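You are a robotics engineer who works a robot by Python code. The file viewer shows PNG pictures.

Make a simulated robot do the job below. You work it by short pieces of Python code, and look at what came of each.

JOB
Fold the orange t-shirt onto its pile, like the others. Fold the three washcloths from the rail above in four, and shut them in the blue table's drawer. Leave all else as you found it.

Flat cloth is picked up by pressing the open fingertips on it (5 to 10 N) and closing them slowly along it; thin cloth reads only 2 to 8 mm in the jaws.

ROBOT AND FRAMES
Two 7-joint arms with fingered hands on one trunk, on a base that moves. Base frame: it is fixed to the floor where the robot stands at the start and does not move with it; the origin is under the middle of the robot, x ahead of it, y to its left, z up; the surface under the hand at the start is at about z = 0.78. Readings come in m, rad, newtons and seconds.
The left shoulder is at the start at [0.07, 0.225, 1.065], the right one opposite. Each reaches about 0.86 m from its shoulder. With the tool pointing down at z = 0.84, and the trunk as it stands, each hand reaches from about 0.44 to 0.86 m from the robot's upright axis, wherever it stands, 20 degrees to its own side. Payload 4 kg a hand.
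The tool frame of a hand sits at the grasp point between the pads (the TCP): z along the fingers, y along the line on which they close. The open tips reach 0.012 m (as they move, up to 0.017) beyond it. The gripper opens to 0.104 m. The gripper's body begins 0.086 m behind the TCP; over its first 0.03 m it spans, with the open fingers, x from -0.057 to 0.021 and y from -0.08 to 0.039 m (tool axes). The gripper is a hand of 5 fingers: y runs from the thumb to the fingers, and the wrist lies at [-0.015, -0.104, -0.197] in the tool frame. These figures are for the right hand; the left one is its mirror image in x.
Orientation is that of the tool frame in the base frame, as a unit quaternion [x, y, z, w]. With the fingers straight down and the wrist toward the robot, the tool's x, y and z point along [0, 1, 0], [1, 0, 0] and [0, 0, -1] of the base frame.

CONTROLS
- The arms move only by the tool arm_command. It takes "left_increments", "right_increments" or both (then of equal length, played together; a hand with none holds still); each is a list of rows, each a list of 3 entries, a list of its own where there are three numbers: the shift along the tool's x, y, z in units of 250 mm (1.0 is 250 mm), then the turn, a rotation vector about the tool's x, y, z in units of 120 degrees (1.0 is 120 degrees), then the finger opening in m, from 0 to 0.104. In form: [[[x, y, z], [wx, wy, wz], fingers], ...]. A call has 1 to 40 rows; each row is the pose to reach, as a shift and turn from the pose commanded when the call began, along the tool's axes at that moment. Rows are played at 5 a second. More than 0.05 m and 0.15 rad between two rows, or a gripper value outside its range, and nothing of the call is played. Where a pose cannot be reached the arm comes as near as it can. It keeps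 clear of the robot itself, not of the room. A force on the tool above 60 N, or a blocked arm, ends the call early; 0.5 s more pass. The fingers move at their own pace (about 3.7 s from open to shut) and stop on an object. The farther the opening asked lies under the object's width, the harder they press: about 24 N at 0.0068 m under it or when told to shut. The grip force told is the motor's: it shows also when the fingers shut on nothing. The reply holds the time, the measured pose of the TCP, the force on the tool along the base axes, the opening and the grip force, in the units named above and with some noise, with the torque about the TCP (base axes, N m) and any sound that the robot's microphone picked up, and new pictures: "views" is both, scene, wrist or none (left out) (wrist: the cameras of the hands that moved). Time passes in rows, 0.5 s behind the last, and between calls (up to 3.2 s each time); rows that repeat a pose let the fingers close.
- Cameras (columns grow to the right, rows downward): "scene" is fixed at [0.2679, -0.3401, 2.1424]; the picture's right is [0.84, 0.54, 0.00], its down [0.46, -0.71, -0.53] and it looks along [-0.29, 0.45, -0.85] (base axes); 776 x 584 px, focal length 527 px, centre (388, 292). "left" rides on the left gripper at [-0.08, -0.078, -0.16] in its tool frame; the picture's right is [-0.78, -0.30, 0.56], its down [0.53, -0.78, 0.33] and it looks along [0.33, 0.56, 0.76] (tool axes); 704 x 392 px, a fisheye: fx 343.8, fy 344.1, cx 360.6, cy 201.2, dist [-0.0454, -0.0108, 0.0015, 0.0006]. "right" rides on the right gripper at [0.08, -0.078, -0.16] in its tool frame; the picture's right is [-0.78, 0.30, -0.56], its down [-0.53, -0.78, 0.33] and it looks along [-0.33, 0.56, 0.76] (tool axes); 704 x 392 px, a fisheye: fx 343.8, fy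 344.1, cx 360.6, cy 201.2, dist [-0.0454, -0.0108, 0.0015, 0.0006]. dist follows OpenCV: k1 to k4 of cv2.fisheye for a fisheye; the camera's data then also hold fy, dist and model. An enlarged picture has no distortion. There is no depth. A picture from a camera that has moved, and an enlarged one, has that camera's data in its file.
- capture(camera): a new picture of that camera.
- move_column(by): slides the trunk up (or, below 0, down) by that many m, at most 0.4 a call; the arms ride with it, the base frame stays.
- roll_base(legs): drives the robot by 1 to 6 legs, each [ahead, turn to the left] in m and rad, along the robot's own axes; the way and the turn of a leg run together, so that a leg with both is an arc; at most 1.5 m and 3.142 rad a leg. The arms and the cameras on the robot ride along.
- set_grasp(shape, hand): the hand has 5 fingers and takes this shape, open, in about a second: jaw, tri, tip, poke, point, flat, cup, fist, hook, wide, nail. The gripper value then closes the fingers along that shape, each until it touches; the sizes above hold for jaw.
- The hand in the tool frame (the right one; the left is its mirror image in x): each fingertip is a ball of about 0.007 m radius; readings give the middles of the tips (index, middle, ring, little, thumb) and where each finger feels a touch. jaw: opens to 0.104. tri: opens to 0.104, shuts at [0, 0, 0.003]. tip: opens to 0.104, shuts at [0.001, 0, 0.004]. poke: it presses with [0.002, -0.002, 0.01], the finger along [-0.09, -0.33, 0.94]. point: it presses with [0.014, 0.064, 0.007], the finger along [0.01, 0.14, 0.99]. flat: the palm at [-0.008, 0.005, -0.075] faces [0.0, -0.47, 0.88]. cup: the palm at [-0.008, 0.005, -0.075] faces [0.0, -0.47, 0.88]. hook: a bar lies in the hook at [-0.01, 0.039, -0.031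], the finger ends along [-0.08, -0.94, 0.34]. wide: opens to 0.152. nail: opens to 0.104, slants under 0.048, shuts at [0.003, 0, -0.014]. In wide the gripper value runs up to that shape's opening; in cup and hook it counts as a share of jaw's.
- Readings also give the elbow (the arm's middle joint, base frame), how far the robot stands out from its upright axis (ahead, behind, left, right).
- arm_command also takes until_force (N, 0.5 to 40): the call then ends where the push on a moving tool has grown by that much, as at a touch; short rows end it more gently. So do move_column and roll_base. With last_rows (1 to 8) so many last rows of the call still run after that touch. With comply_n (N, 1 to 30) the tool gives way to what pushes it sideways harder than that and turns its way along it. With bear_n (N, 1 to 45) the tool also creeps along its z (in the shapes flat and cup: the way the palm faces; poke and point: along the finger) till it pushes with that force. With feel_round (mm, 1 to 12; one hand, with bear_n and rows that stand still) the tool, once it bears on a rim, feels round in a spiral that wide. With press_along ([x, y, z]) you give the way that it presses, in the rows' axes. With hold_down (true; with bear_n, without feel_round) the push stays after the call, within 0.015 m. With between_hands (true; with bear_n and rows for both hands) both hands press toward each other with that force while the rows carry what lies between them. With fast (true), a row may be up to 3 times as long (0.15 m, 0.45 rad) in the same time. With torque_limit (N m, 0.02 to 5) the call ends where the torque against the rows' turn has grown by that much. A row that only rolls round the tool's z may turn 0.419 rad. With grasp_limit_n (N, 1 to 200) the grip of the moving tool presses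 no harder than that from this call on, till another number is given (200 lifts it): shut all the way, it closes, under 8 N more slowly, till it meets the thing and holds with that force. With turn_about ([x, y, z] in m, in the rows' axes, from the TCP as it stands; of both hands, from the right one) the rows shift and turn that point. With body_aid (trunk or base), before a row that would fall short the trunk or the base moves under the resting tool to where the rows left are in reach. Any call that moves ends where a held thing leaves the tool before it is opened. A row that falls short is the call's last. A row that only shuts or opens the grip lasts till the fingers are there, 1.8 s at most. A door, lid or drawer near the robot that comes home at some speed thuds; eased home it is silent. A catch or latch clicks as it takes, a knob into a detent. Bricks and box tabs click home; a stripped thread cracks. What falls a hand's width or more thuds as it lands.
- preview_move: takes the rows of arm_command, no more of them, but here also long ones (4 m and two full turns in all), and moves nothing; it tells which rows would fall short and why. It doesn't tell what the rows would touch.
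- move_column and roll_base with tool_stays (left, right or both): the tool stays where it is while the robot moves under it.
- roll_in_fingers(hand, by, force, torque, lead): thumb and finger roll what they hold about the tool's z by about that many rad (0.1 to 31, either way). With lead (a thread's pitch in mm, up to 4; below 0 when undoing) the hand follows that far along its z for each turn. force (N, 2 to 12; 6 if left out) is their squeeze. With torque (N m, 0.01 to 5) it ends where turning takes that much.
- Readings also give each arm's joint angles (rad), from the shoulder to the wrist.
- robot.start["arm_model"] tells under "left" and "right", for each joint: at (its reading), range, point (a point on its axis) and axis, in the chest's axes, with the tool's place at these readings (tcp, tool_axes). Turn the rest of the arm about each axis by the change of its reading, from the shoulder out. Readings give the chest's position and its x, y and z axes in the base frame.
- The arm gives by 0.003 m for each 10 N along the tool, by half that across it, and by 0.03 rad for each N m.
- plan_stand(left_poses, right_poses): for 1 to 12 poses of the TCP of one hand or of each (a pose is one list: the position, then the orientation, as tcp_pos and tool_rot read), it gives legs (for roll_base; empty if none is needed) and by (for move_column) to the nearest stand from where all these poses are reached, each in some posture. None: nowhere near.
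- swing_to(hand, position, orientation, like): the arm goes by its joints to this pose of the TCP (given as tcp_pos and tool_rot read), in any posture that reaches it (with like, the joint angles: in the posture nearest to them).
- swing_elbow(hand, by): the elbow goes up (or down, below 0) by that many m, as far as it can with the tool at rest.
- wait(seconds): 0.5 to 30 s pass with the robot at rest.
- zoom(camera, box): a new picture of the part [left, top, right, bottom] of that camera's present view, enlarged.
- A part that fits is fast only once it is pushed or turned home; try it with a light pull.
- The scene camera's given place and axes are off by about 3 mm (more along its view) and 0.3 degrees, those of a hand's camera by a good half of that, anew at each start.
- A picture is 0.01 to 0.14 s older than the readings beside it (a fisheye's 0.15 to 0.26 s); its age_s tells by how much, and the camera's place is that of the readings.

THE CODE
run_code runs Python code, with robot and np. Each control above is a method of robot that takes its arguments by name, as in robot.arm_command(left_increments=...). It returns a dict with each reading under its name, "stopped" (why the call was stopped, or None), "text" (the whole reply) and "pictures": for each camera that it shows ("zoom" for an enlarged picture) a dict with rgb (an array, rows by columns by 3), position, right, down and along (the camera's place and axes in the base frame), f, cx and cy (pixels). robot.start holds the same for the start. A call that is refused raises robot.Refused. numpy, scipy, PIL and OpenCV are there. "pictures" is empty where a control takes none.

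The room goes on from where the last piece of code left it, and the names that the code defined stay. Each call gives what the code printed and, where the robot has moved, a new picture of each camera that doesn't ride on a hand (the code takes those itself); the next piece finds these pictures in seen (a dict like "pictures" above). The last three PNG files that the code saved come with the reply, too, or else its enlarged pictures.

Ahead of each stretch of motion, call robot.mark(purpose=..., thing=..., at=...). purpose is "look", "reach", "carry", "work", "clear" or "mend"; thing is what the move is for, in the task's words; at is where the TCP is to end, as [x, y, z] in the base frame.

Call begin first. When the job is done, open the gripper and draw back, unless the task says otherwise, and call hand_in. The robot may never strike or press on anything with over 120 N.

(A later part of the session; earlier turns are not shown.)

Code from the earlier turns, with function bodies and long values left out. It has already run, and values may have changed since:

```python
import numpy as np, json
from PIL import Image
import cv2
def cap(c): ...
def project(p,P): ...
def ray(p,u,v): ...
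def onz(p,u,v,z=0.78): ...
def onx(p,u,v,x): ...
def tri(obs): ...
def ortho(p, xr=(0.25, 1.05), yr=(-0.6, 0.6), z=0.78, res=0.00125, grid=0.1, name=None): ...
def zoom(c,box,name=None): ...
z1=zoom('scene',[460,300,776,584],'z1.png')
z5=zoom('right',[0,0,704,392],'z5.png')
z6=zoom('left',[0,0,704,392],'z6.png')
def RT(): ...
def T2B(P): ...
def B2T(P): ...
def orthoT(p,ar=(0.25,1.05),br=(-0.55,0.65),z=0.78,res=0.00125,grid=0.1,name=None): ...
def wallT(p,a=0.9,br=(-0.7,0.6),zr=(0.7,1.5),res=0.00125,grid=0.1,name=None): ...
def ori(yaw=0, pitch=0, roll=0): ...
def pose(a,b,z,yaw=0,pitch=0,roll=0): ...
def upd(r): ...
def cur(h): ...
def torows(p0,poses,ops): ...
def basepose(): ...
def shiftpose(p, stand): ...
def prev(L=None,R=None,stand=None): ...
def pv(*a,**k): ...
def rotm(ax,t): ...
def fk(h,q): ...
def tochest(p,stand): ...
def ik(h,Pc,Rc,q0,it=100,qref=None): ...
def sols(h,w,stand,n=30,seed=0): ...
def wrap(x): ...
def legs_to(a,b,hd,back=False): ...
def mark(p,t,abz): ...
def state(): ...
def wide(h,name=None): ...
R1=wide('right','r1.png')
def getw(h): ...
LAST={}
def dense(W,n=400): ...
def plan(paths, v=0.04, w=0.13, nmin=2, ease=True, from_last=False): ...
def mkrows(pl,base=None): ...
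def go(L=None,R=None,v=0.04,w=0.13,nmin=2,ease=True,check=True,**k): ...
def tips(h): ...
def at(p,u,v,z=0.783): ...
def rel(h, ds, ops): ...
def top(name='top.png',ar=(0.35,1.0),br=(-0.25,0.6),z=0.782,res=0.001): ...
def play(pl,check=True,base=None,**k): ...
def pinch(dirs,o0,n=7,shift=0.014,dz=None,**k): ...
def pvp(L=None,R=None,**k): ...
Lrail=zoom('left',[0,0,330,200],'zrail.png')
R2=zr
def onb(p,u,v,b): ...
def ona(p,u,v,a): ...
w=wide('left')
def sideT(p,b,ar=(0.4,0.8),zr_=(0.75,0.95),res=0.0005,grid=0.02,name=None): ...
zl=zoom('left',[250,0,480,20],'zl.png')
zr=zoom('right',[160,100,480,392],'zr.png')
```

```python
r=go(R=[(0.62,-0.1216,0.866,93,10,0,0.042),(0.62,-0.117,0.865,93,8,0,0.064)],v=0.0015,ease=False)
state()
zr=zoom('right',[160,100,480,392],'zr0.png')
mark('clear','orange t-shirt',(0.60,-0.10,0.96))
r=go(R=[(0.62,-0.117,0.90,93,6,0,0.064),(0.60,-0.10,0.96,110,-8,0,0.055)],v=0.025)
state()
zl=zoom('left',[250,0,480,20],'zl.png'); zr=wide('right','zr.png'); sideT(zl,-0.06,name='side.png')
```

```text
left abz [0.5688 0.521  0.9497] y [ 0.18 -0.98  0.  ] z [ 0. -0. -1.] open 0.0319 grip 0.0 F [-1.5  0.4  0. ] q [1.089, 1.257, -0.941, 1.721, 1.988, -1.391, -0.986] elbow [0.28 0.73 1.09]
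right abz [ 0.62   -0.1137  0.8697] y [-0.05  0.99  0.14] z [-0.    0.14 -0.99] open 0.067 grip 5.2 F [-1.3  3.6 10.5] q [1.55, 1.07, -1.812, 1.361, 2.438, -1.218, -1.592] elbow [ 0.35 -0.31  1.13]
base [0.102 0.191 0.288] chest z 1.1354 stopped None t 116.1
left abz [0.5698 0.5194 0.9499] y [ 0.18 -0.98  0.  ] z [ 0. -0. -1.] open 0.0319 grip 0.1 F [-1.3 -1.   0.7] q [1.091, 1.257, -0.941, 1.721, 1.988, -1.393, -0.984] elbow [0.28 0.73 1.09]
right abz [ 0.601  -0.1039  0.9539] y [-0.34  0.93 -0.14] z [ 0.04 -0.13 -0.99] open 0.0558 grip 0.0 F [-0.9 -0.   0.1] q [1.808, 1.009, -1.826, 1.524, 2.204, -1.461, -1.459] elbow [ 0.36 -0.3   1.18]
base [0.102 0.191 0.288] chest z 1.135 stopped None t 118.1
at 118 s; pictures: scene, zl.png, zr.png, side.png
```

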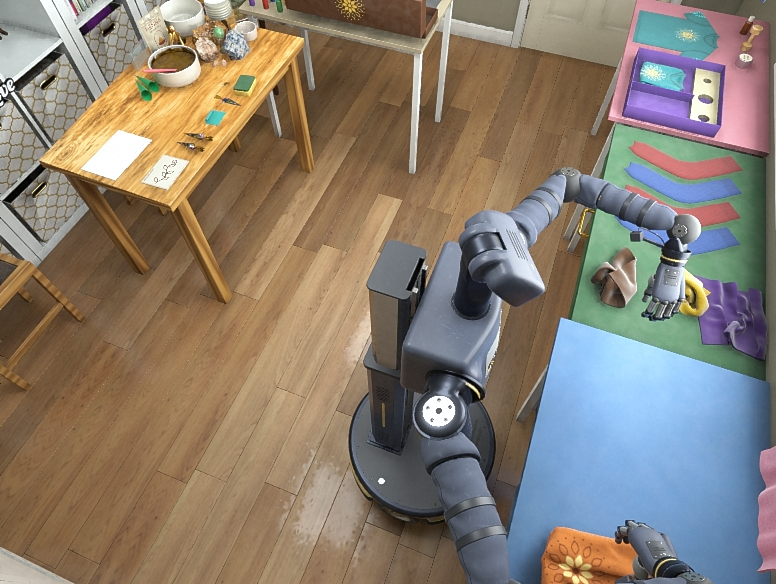

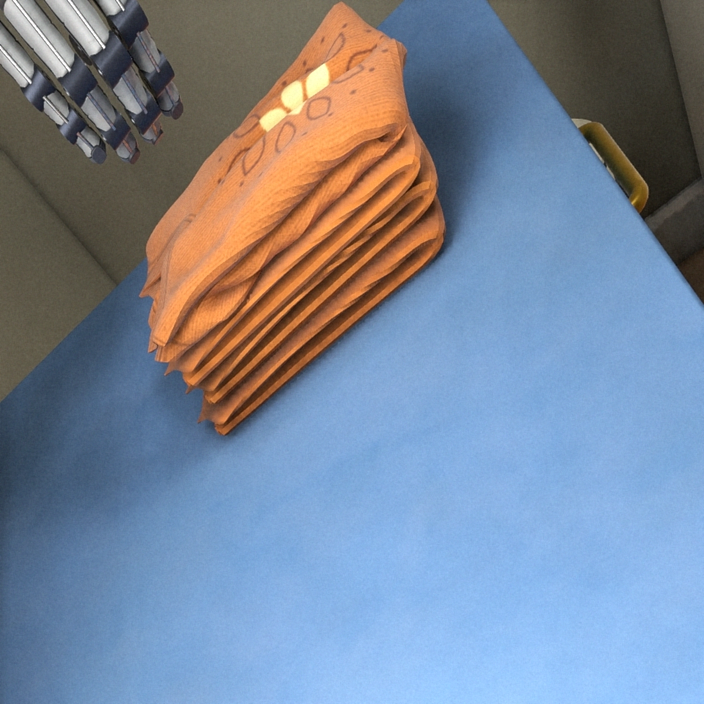

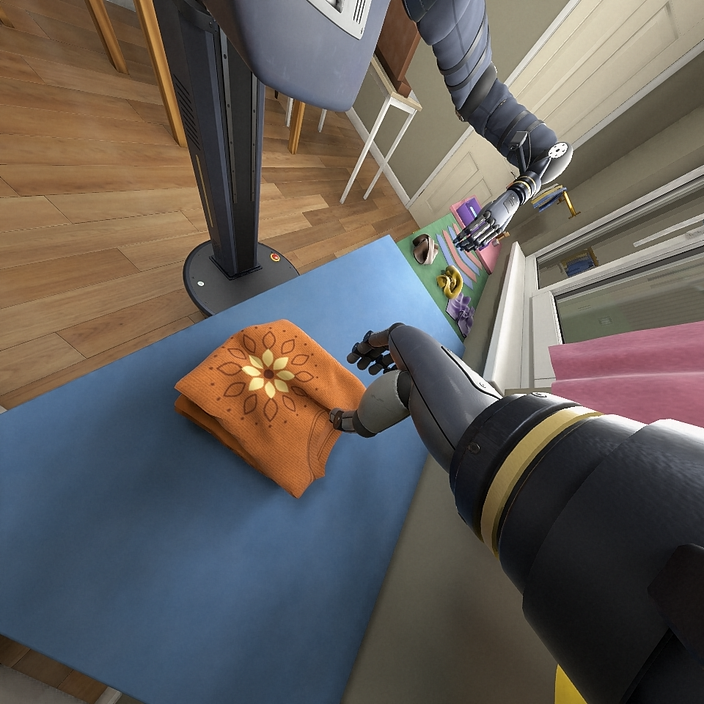

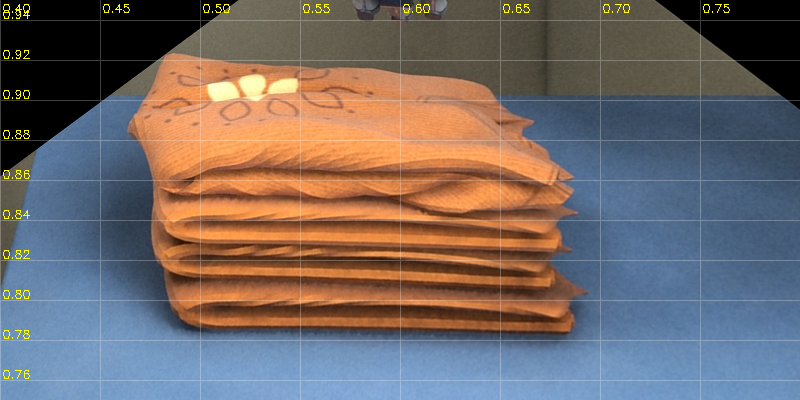

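```python
def T(nm,*o):
    X,e=tri(list(o)); print(nm,B2T(X).round(4),np.round(e,4)); return B2T(X)
T('pink FL',(R1,498,303),(Lrail,444,517),(z6,309,123))
T('pink BL',(R1,518,276),(Lrail,414,516))
T('pink FR',(z5,420,173),(R2,340,482),(Lrail,485,425))
T('pink FR',(z5,420,173),(z1,739,557))
T('yellow FL',(z5,438,210),(Lrail,492,421))
T('yellow FR',(z5,506,309),(R2,125,360))
T('yellow BL',(z5,469,170),(Lrail,470,400))
T('green FR',(z5,563,361),(Lrail,527,323))
print('green FL on a=.8',ona(z5,530,312,0.797),'green FR',ona(z5,563,361,0.797))
print('pink top-left',onb(Lrail,218,374,0.168),'rail',onb(Lrail,240,396,0.18))
zrail2=zoom('left',[100,0,300,60],'zrail2.png')
```

```text
pink FL [0.8005 0.1637 1.0623] [0.0019 0.0014 0.0015]
pink BL [0.8282 0.1594 1.0812] [0.0002 0.0002]
pink FR [ 0.7931 -0.0634  1.0609] [0.0021 0.0041 0.0023]
pink FR [ 0.796  -0.0671  1.0588] [0.0012 0.0012]
yellow FL [ 0.8012 -0.1109  1.0517] [0.0002 0.0002]
yellow FR [ 0.7914 -0.332   1.0431] [0.0009 0.0009]
yellow BL [ 0.7971 -0.1031  1.0863] [0.0025 0.0025]
green FR [ 0.8136 -0.6786  1.0557] [0.0039 0.0039]
green FL on a=.8 [ 0.797  -0.3779  1.0649] green FR [ 0.797  -0.6377  1.0614]
pink top-left [0.8038 0.168  1.215 ] rail [0.801  0.18   1.2007]
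at 118 s; pictures: zrail2.png
```

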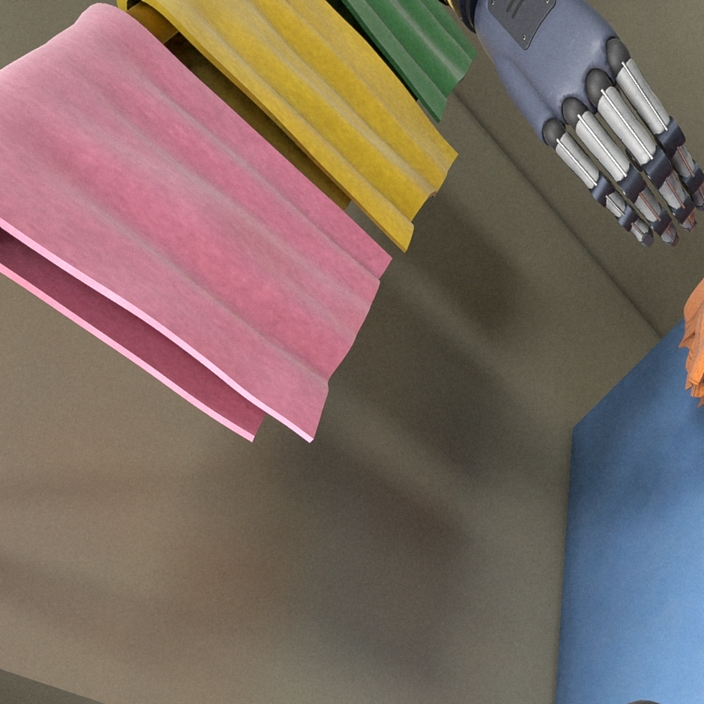

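```python
def both(seq,bl,br,yaw=0):
    # seq rows: (a, db, z, pitch, open)
    L=[(a,bl+db,z,-180+yaw,p,0,o) for a,db,z,p,o in seq]; R=[(a,br+db,z,180+yaw,p,0,o) for a,db,z,p,o in seq]
    return L,R
LAST['left'][3:6]=[-80,0,0]
Lpre=[(0.66,0.36,1.0,-135,-60,0,0.04),(0.755,0.149,1.035,-180,-135,0,0.04)]
Rpre=[(0.66,-0.07,1.01,155,-65,0,0.04),(0.752,-0.05,1.033,180,-135,0,0.04)]
print(pvp(Lpre,Rpre))
seq=[(0.797,0,1.079,-135,0.04),(0.70,0,1.16,-115,0),(0.58,0.0,1.25,-85,0),(0.58,0.195,1.12,-60,0),(0.62,0.195,1.04,-50,0),(0.75,0.195,0.93,-45,0),(0.68,0.195,0.87,-45,0),(0.61,0.195,0.81,-45,0)]
L,R=both(seq,0.149,-0.05)
for k in range(1,len(seq)+1): print(k,pvp(Lpre+L[:k],Rpre+R[:k]))
```

```text
(25, 'every row is in reach')
1 (27, 'every row is in reach')
2 (30, 'every row is in reach')
3 (34, 'every row is in reach')
4 (41, 'every row is in reach')
5 (43, 'every row is in reach')
6 (47, 'every row is in reach')
7 (49, 'every row is in reach')
8 (52, 'every row is in reach')
at 118 s; pictures: scene
```

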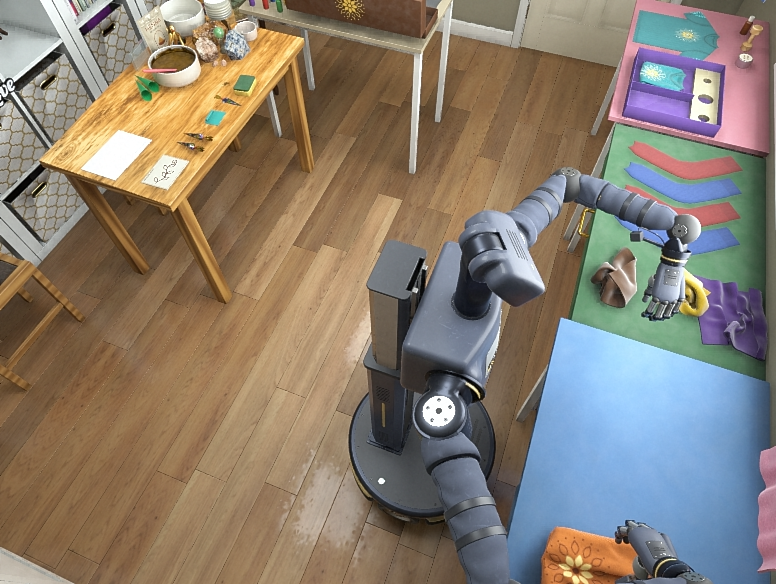

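```python
mark('reach','pink washcloth',(0.755,0.149,1.035))
r=go(L=Lpre,R=Rpre); state()
zl=zoom('left',[200,60,520,380],'zl.png'); zr=zoom('right',[184,60,504,380],'zr.png')
```

```text
left abz [0.755 0.149 1.035] y [ 0.71  0.   -0.71] z [0.71 0.   0.71] open 0.0397 grip 0.1 F [-2.5 -0.3 -1.4] q [1.529, 0.017, -2.047, 1.497, -0.169, -1.564, -1.086] elbow [0.5  0.41 1.11]
right abz [ 0.752  -0.0501  1.033 ] y [ 0.7   0.   -0.71] z [ 0.71 -0.01  0.7 ] open 0.0406 grip 0.1 F [-0.  -1.6 -1.7] q [1.581, 0.838, -2.135, 1.909, -0.545, -1.267, -0.956] elbow [ 0.41 -0.27  1.13]
base [0.102 0.191 0.288] chest z 1.1357 stopped None t 123.6
at 124 s; pictures: scene, zl.png, zr.png
```

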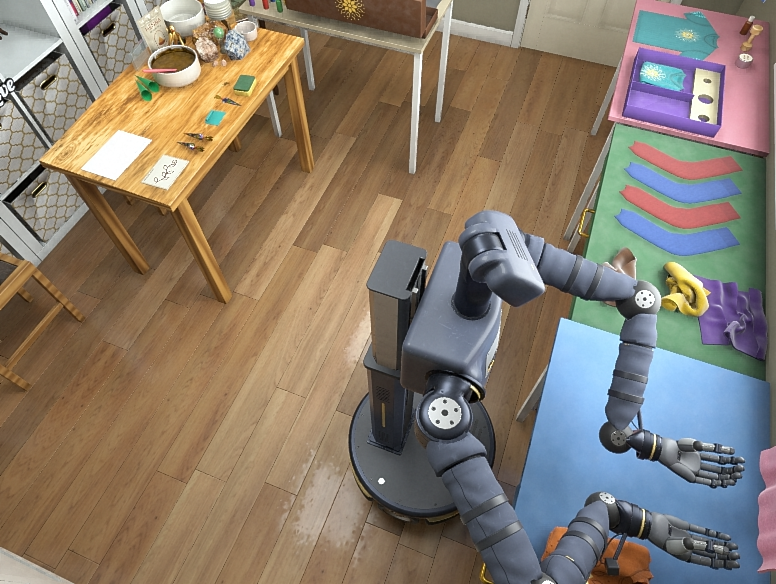

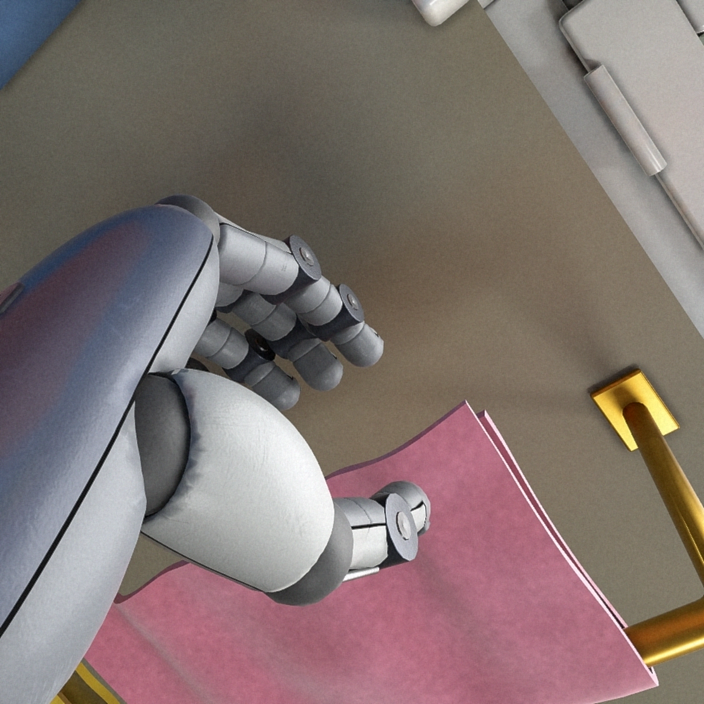

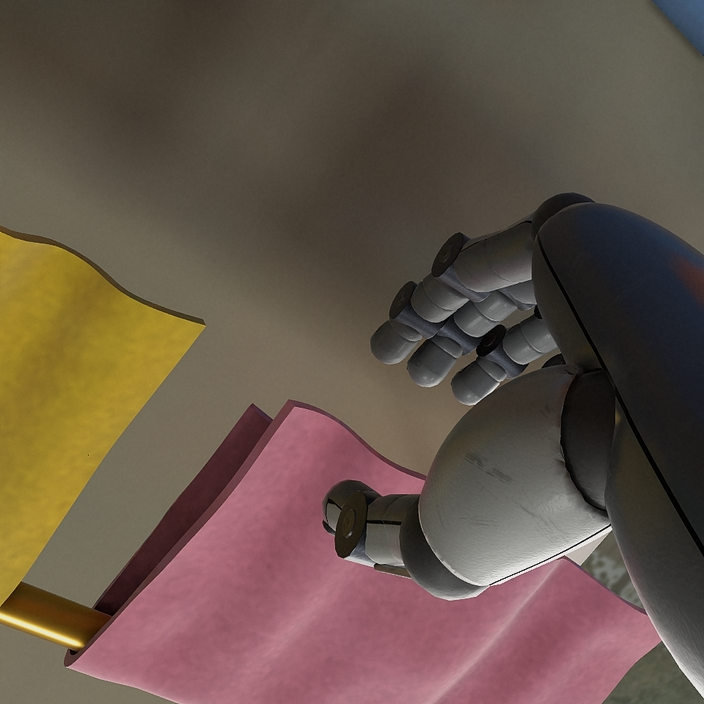

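```python
T('pink FL',(zl,467,402),(R1,498,303)); T('pink FL',(zl,467,402),(Lrail,444,517))
T('pink FR',(zr,290,402),(zl,117,600)); T('pink FR',(zr,290,402),(R2,340,482))
T('yellow FL',(zr,205,323),(z5,438,210)); T('yellow FL',(zr,205,323),(Lrail,492,421))
T('rail end',(zl,655,680),(Lrail,218,374))
print('pink top R',ona(zr,66,662,0.797),'top L',ona(zl,657,683,0.80))
R3=wide('right','r3.png'); L3=wide('left','l3.png')
wallT(R3,a=0.797,br=(-0.7,0.3),zr=(0.95,1.3),res=0.001,grid=0.05,name='w.png');
```

```text
pink FL [0.7914 0.1684 1.0633] [0.0005 0.0005]
pink FL [0.7971 0.1676 1.0638] [0.0023 0.0023]
pink FR [ 0.8133 -0.0578  1.0708] [0.0009 0.0009]
pink FR [ 0.7956 -0.0622  1.0631] [0.0013 0.0013]
yellow FL [ 0.7942 -0.1073  1.0524] [0.0008 0.0008]
yellow FL [ 0.7987 -0.1062  1.0527] [0.0007 0.0007]
rail end [0.8069 0.1583 1.2192] [0.0043 0.0043]
pink top R [ 0.797  -0.0732  1.2108] top L [0.8    0.1576 1.219 ]
at 124 s; pictures: r3.png, l3.png, w.png
```

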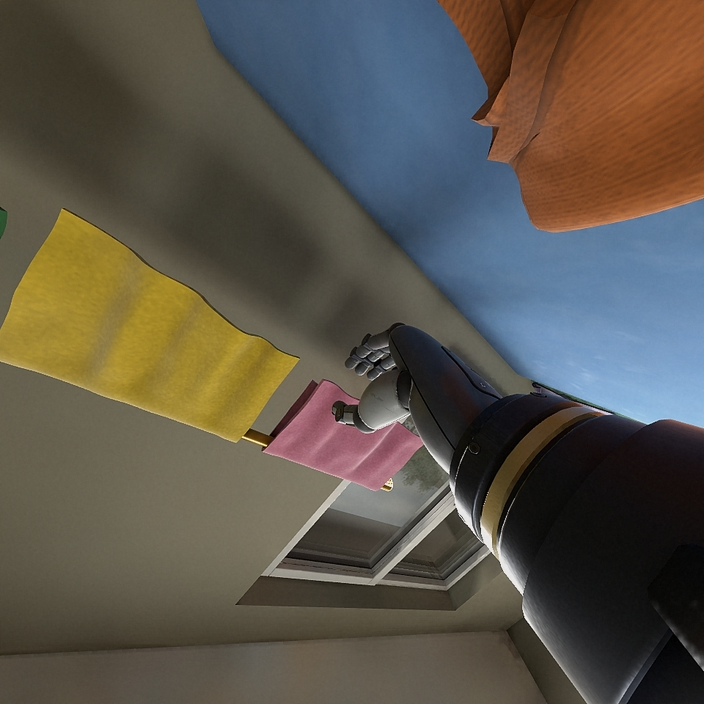

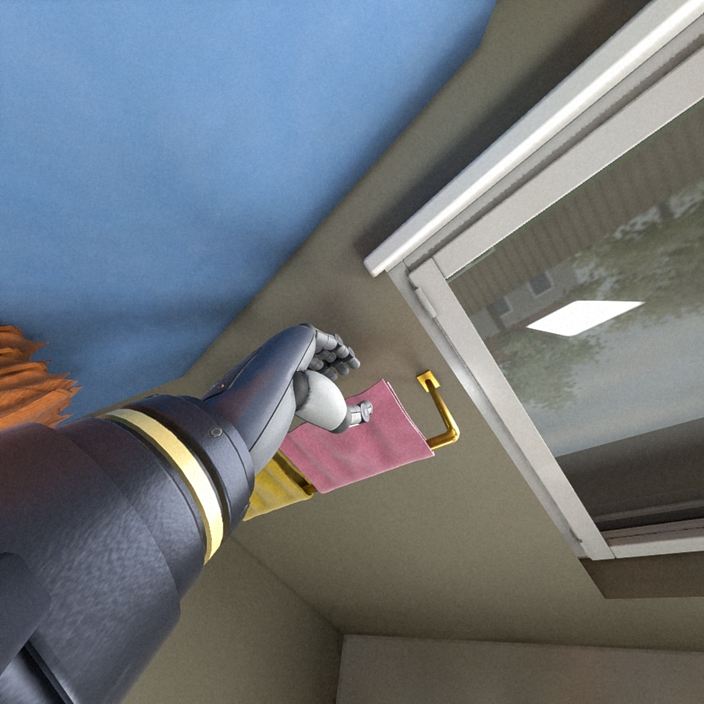

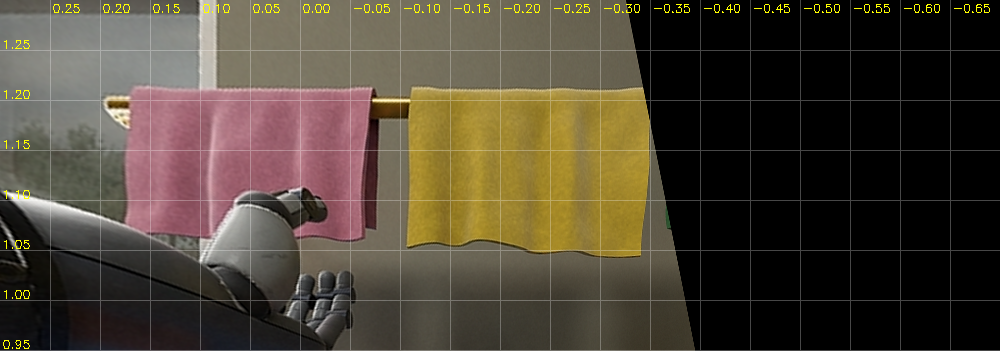

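```python
mark('reach','pink washcloth',(0.798,0.150,1.078))
r=go(L=[(0.782,0.150,1.055,-180,-135,0,0.04),(0.798,0.150,1.077,-180,-135,0,0.04)],R=[(0.782,-0.047,1.054,180,-135,0,0.04),(0.798,-0.046,1.076,180,-135,0,0.04)],v=0.015); state()
zl=zoom('left',[250,140,480,370],'zl.png'); zr=zoom('right',[224,140,454,370],'zr.png')
```

```text
left abz [0.7986 0.1497 1.0767] y [ 0.71 -0.   -0.71] z [ 0.71 -0.    0.71] open 0.0397 grip 0.1 F [-3.5  1.3 -1. ] q [1.59, 0.024, -1.995, 1.391, -0.126, -1.412, -1.122] elbow [0.5  0.41 1.13]
right abz [ 0.7978 -0.0465  1.0763] y [ 0.71  0.   -0.7 ] z [0.7  0.   0.71] open 0.0406 grip 0.0 F [ 0.2 -2.4 -2. ] q [1.648, 0.796, -2.073, 1.789, -0.461, -1.129, -0.984] elbow [ 0.42 -0.26  1.15]
base [0.102 0.191 0.288] chest z 1.1357 stopped None t 125.3
at 125 s; pictures: scene, zl.png, zr.png
```

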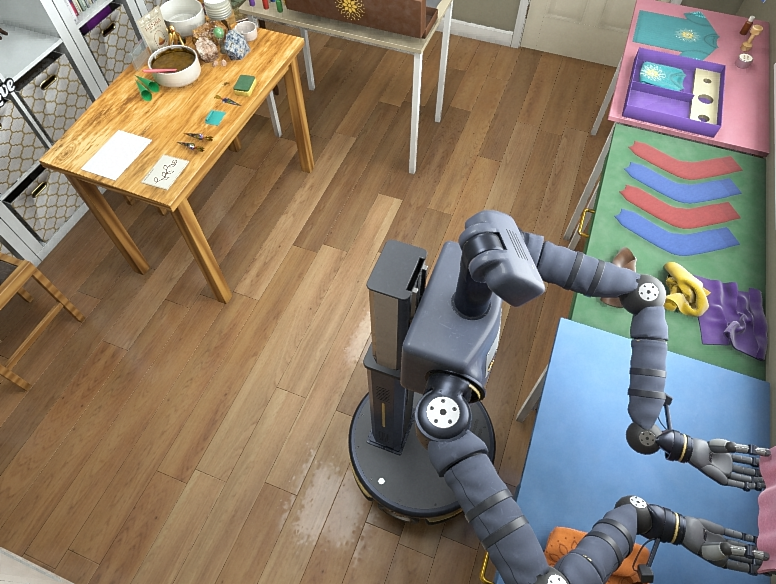

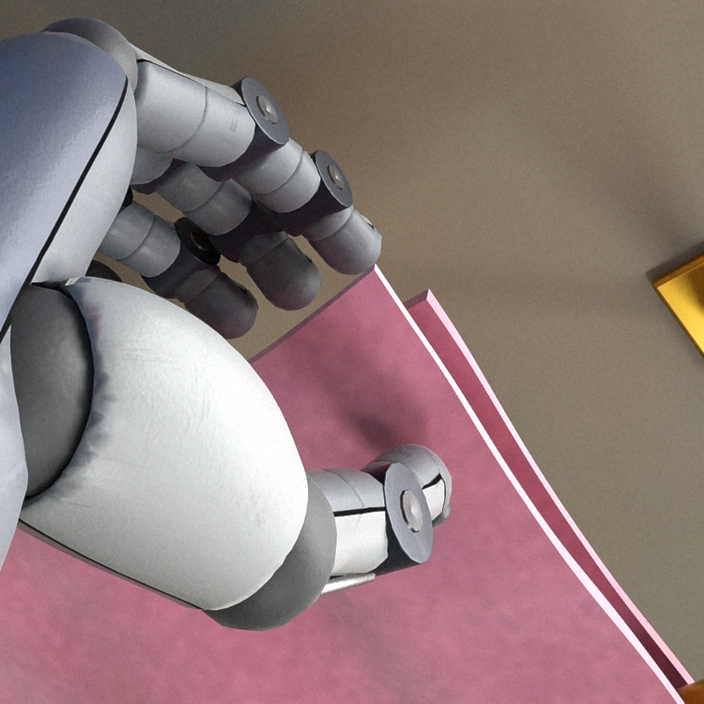

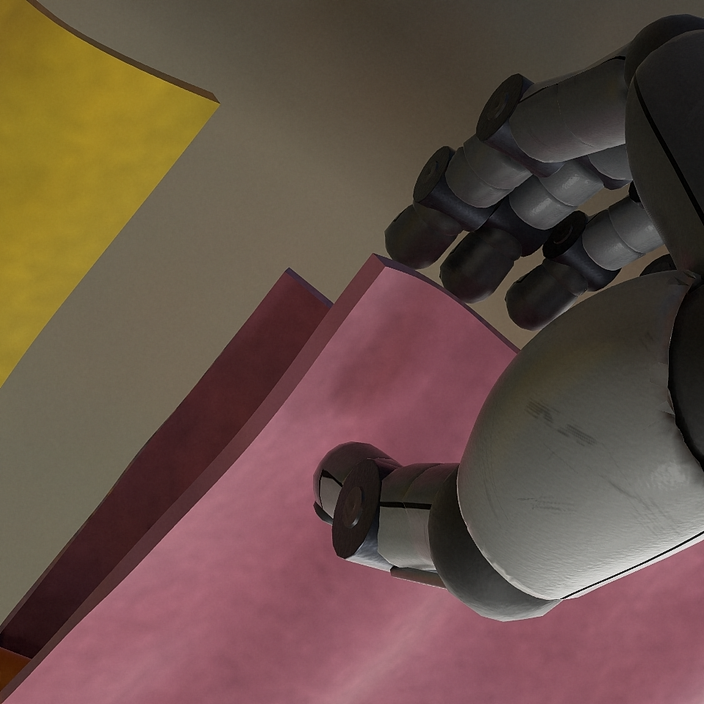

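```python
T('L',(zl,376,266),(R1,498,303)); T('R',(zr,379,256),(R2,340,482))
def shut(hs,o0,n=7,dz=0.003):
    pl={}
    for h in hs:
        w0=getw(h); w0[6]=o0; w1=w0.copy(); w1[6]=0; w1[2]+=dz
        s=np.r_[np.linspace(0,1,n+1)[1:],1,1][:,None]; pl[h]=w0*(1-s)+w1*s
    return play(pl)
mark('work','pink washcloth: pinch the corners',(0.798,0.150,1.08))
r=shut(['left','right'],0.04); state()
zl=zoom('left',[250,140,480,370],'zl.png'); zr=zoom('right',[224,140,454,370],'zr.png')
```

```text
L [0.7924 0.1678 1.063 ] [0.0002 0.0002]
R [ 0.796  -0.062   1.0625] [0.0016 0.0016]
left abz [0.7988 0.1497 1.0801] y [ 0.71 -0.   -0.71] z [ 0.71 -0.    0.71] open 0.0074 grip 23.5 F [-3.4  0.6 -2.3] q [1.595, 0.026, -1.991, 1.395, -0.122, -1.41, -1.127] elbow [0.5  0.41 1.14]
right abz [ 0.798  -0.0462  1.0793] y [ 0.71  0.   -0.7 ] z [0.7  0.   0.71] open 0.0081 grip 23.5 F [ 0.1 -1.5 -2.6] q [1.653, 0.798, -2.07, 1.792, -0.456, -1.127, -0.99] elbow [ 0.42 -0.26  1.15]
base [0.102 0.191 0.288] chest z 1.1357 stopped None t 128.6
at 129 s; pictures: scene, zl.png, zr.png
```

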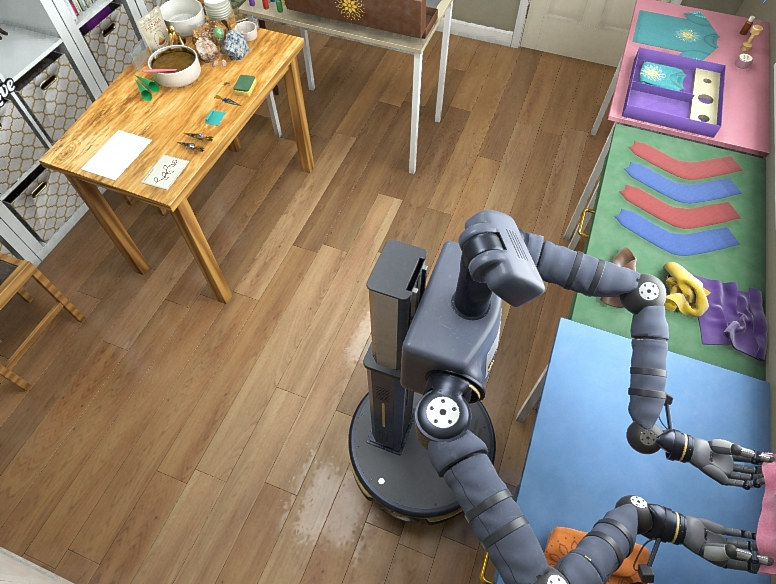

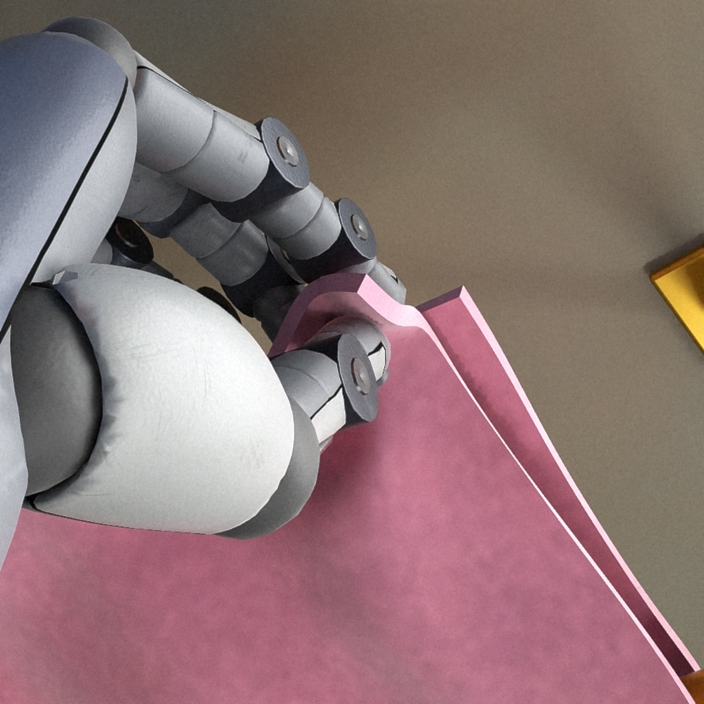

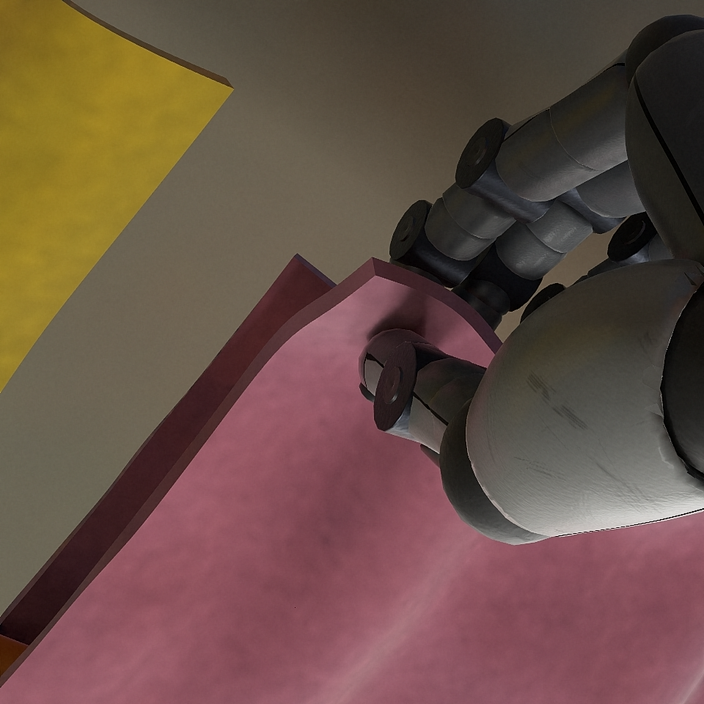

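```python
mark('carry','pink washcloth',(0.70,0.355,1.11))
seq=[(0.74,0,1.115,-122,0),(0.65,0,1.195,-102,0),(0.56,0.005,1.245,-85,0),(0.545,0.07,1.235,-72,0),(0.62,0.17,1.17,-55,0),(0.63,0.20,1.11,-48,0)]
L,R=both(seq,0.1497,-0.0462)
r=go(L=L,R=R,v=0.026,w=0.12); state()
zl=wide('left','zl.png'); zr=wide('right','zr.png')
```

```text
left abz [0.6286 0.3496 1.1097] y [-0.67  0.   -0.74] z [ 0.74  0.   -0.67] open 0.0071 grip 23.5 F [-0.5  0.2  0.1] q [1.976, 0.66, -1.511, 1.789, 1.773, -1.717, -1.995] elbow [0.42 0.61 1.24]
right abz [0.6301 0.1545 1.1089] y [-0.67 -0.   -0.74] z [ 0.74 -0.01 -0.67] open 0.0034 grip 23.9 F [0.2 2.1 0.2] q [2.234, 0.304, -1.85, 1.621, 2.011, -1.443, -1.911] elbow [ 0.43 -0.11  1.33]
base [0.102 0.191 0.288] chest z 1.1347 stopped None t 134.4
at 135 s; pictures: scene, zl.png, zr.png
```

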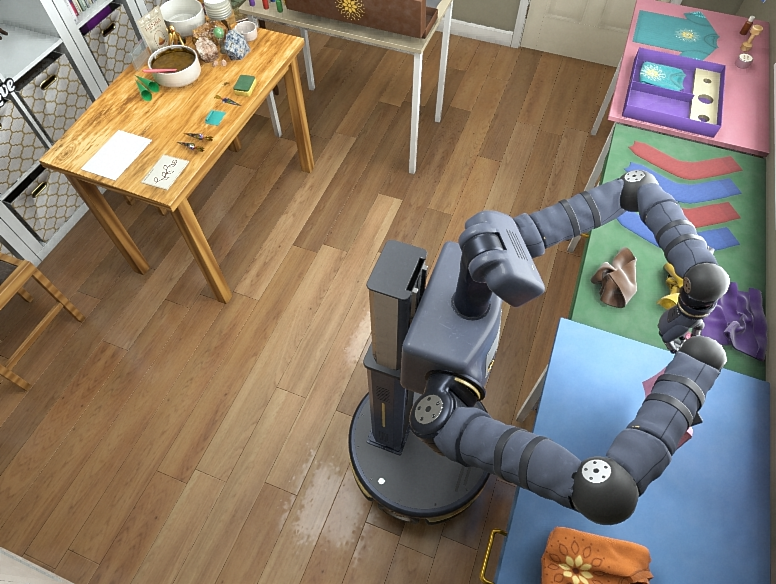

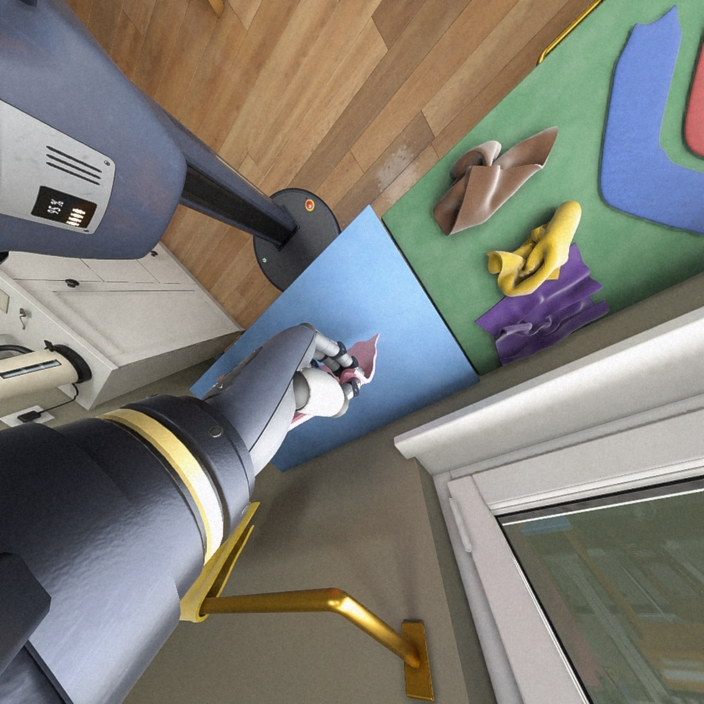

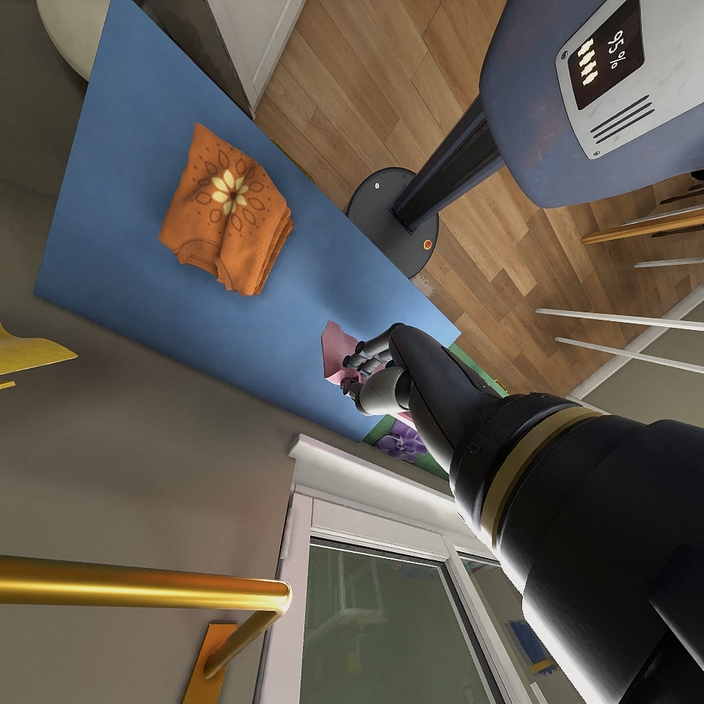

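```python
zl=zoom('left',[220,120,460,360],'zl.png'); zr=zoom('right',[244,120,484,360],'zr.png'); zs=zoom('scene',[600,320,760,480],'zs.png')
```

```text
at 139 s; pictures: zl.png, zr.png, zs.png
```

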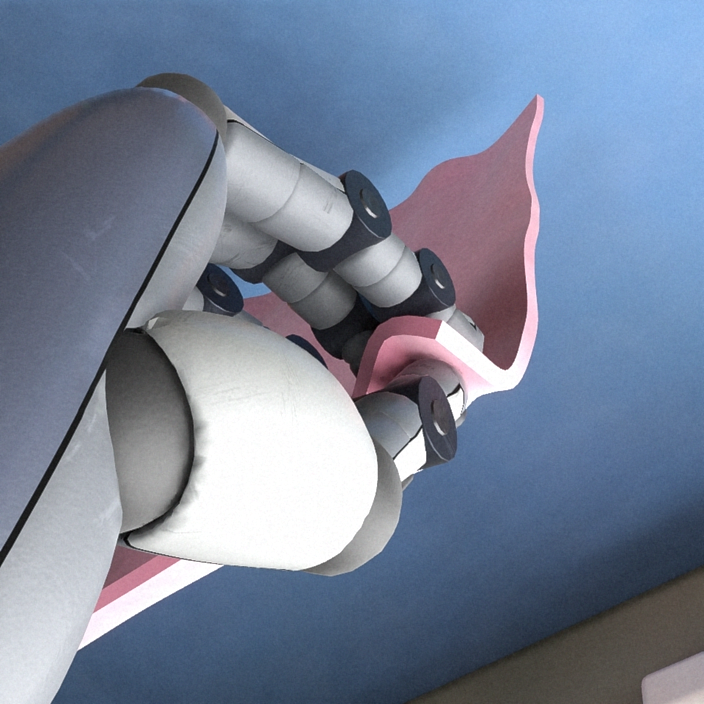

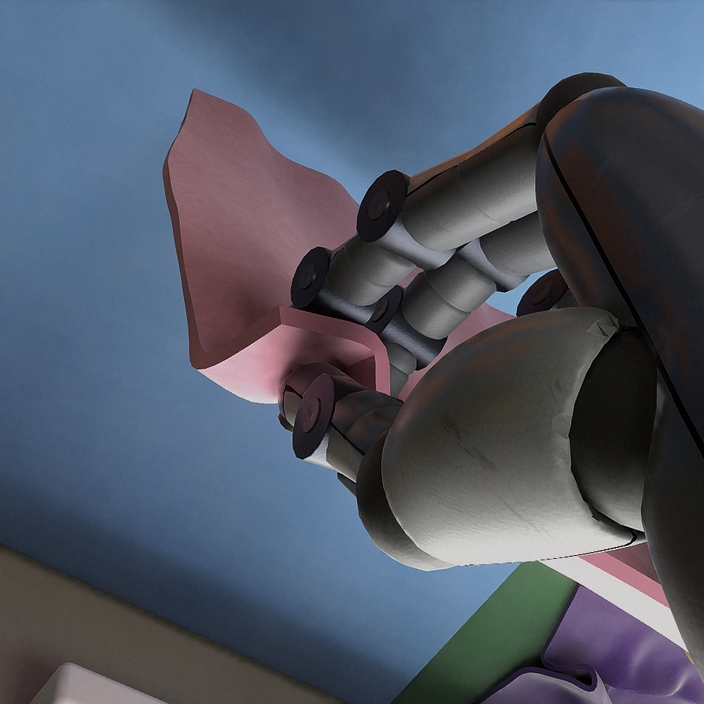

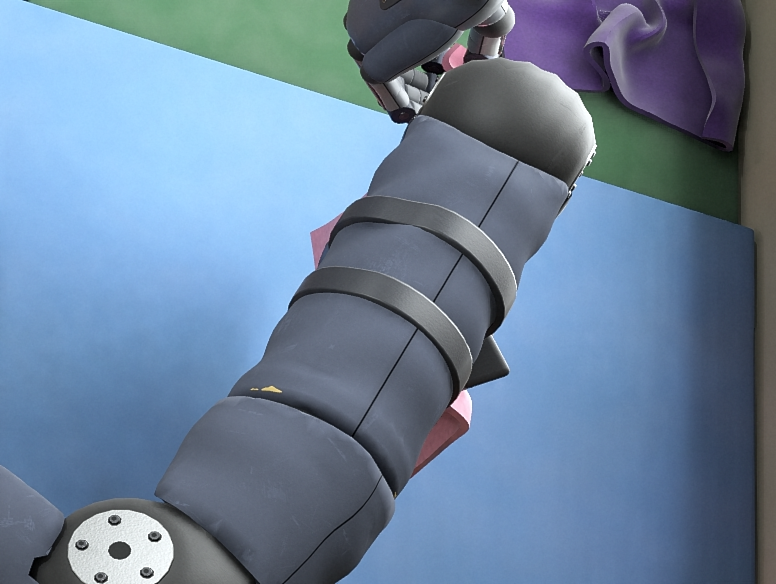

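```python
X=T('lower left',(zl,539,95),(zs,310,234))
for z in (0.83,0.85,0.87): print(z,at(zl,539,95,z),at(zr,194,89,z))
```

```text
lower left [0.6405 0.3643 0.8278] [0.0057 0.0057]
0.83 [0.6345 0.3661 0.83  ] [0.6398 0.1244 0.83  ]
0.85 [0.6312 0.3689 0.85  ] [0.6363 0.1222 0.85  ]
0.87 [0.6279 0.3718 0.87  ] [0.6328 0.1201 0.87  ]
at 139 s; pictures: none, as the robot has not moved
```

```python
mark('work','pink washcloth: lay the first half',(0.742,0.35,0.925))
seq=[(0.595,0.20,1.085,-46,0),(0.605,0.20,1.045,-45,0),(0.67,0.20,0.992,-45,0),(0.742,0.20,0.925,-45,0)]
L,R=both(seq,0.152,-0.048)
r=go(L=L,R=R,v=0.022,w=0.12); state()
zl=zoom('left',[200,60,560,392],'zl.png'); zr=zoom('right',[144,60,504,392],'zr.png'); S=top()
```

```text
left abz [0.7427 0.3516 0.9247] y [-0.71 -0.   -0.71] z [ 0.71  0.   -0.71] open 0.0071 grip 24.4 F [-1.  -2.1  2.2] q [1.648, 0.515, -1.682, 1.412, 1.538, -1.421, -2.244] elbow [0.46 0.56 1.16]
right abz [0.7415 0.1538 0.9242] y [-0.71 -0.   -0.7 ] z [ 0.7   0.01 -0.71] open 0.0034 grip 23.8 F [-0.3  3.4  1.1] q [1.84, 0.173, -2.011, 1.248, 1.843, -1.218, -2.145] elbow [ 0.49 -0.07  1.21]
base [0.102 0.191 0.288] chest z 1.1352 stopped None t 142.0
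at 143 s; pictures: scene, zl.png, zr.png, top.png
```

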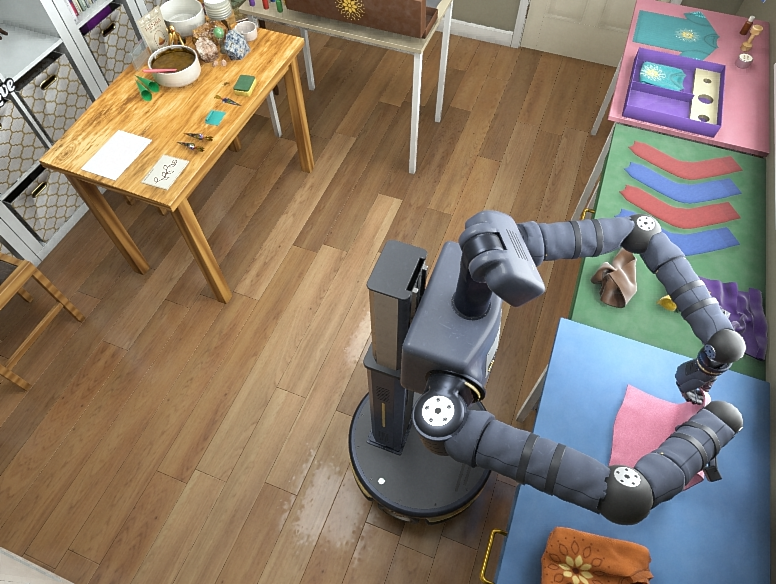

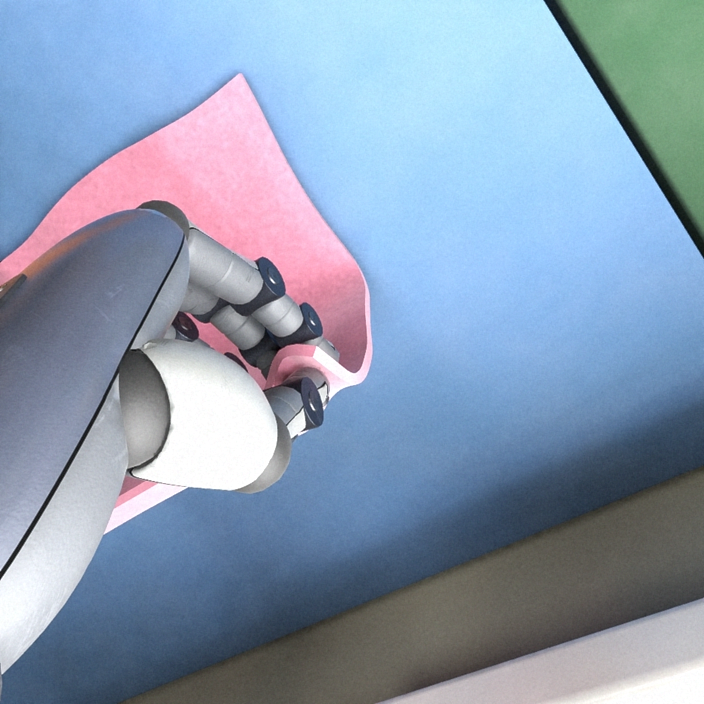

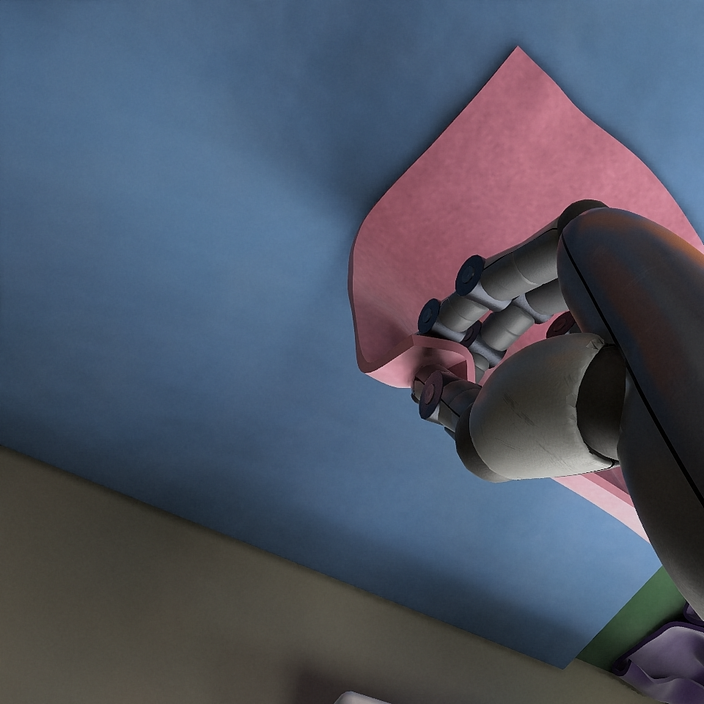

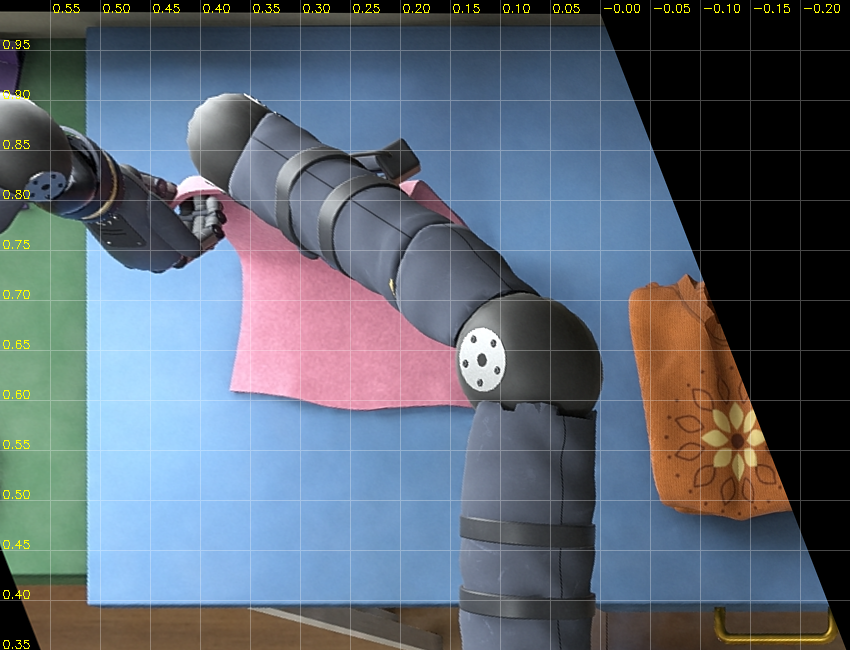

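```python
cl=at(zl,241,73,0.784); cr=at(zr,518,46,0.784); print(cl,cr,at(zl,90,172,0.784),at(zr,640,165,0.784))
# held corners in the tool frame
for h,p,uv in (('left',zl,(317,347)),('right',zr,(413,336))):
    P,R=cur(h); d=R.inv().apply(ray(p,*uv)); o=R.inv().apply(p['position']-P)
    print(h,[(o+d*(y-o[1])/d[1]).round(4) for y in (-0.004,0,0.004)])
```

```text
[0.6062 0.3739 0.784 ] [0.5878 0.128  0.784 ] [0.5875 0.2546 0.784 ] [0.5878 0.2401 0.784 ]
left [array([-0.0213, -0.004 , -0.0299]), array([-0.0181,  0.    , -0.0227]), array([-0.0149,  0.004 , -0.0156])]
right [array([ 0.0269, -0.004 , -0.0292]), array([ 0.024,  0.   , -0.022]), array([ 0.0211,  0.004 , -0.0148])]
at 143 s; pictures: none, as the robot has not moved
```

```python
mark('work','pink washcloth: fold in half',(0.62,0.354,0.806))
L=[(0.695,0.352,0.908,-180,-45,0,0),(0.645,0.353,0.858,-182,-45,0,0),(0.621,0.354,0.807,-184,-45,0,0)]
R=[(0.69,0.153,0.908,180,-45,0,0),(0.632,0.152,0.858,179,-45,0,0),(0.604,0.151,0.807,178,-45,0,0)]
r=go(L=L,R=R,v=0.018,w=0.12); state()
zl=zoom('left',[200,60,560,392],'zl.png'); zr=zoom('right',[144,60,504,392],'zr.png'); S=top()
```

```text
left abz [0.6207 0.3526 0.8076] y [-0.7   0.04 -0.71] z [ 0.71 -0.05 -0.7 ] open 0.0071 grip 23.8 F [-0.  -3.7  1. ] q [1.48, 0.7, -1.82, 1.892, 1.265, -1.241, -1.948] elbow [0.43 0.62 1.11]
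right abz [0.6037 0.1515 0.8078] y [-0.7   0.02 -0.71] z [ 0.71 -0.03 -0.7 ] open 0.0034 grip 24.1 F [1.  5.5 2.2] q [1.745, 0.237, -2.14, 1.78, 1.477, -1.025, -1.541] elbow [ 0.49 -0.09  1.18]
base [0.102 0.191 0.288] chest z 1.1352 stopped None t 145.5
at 145 s; pictures: scene, zl.png, zr.png, top.png
```

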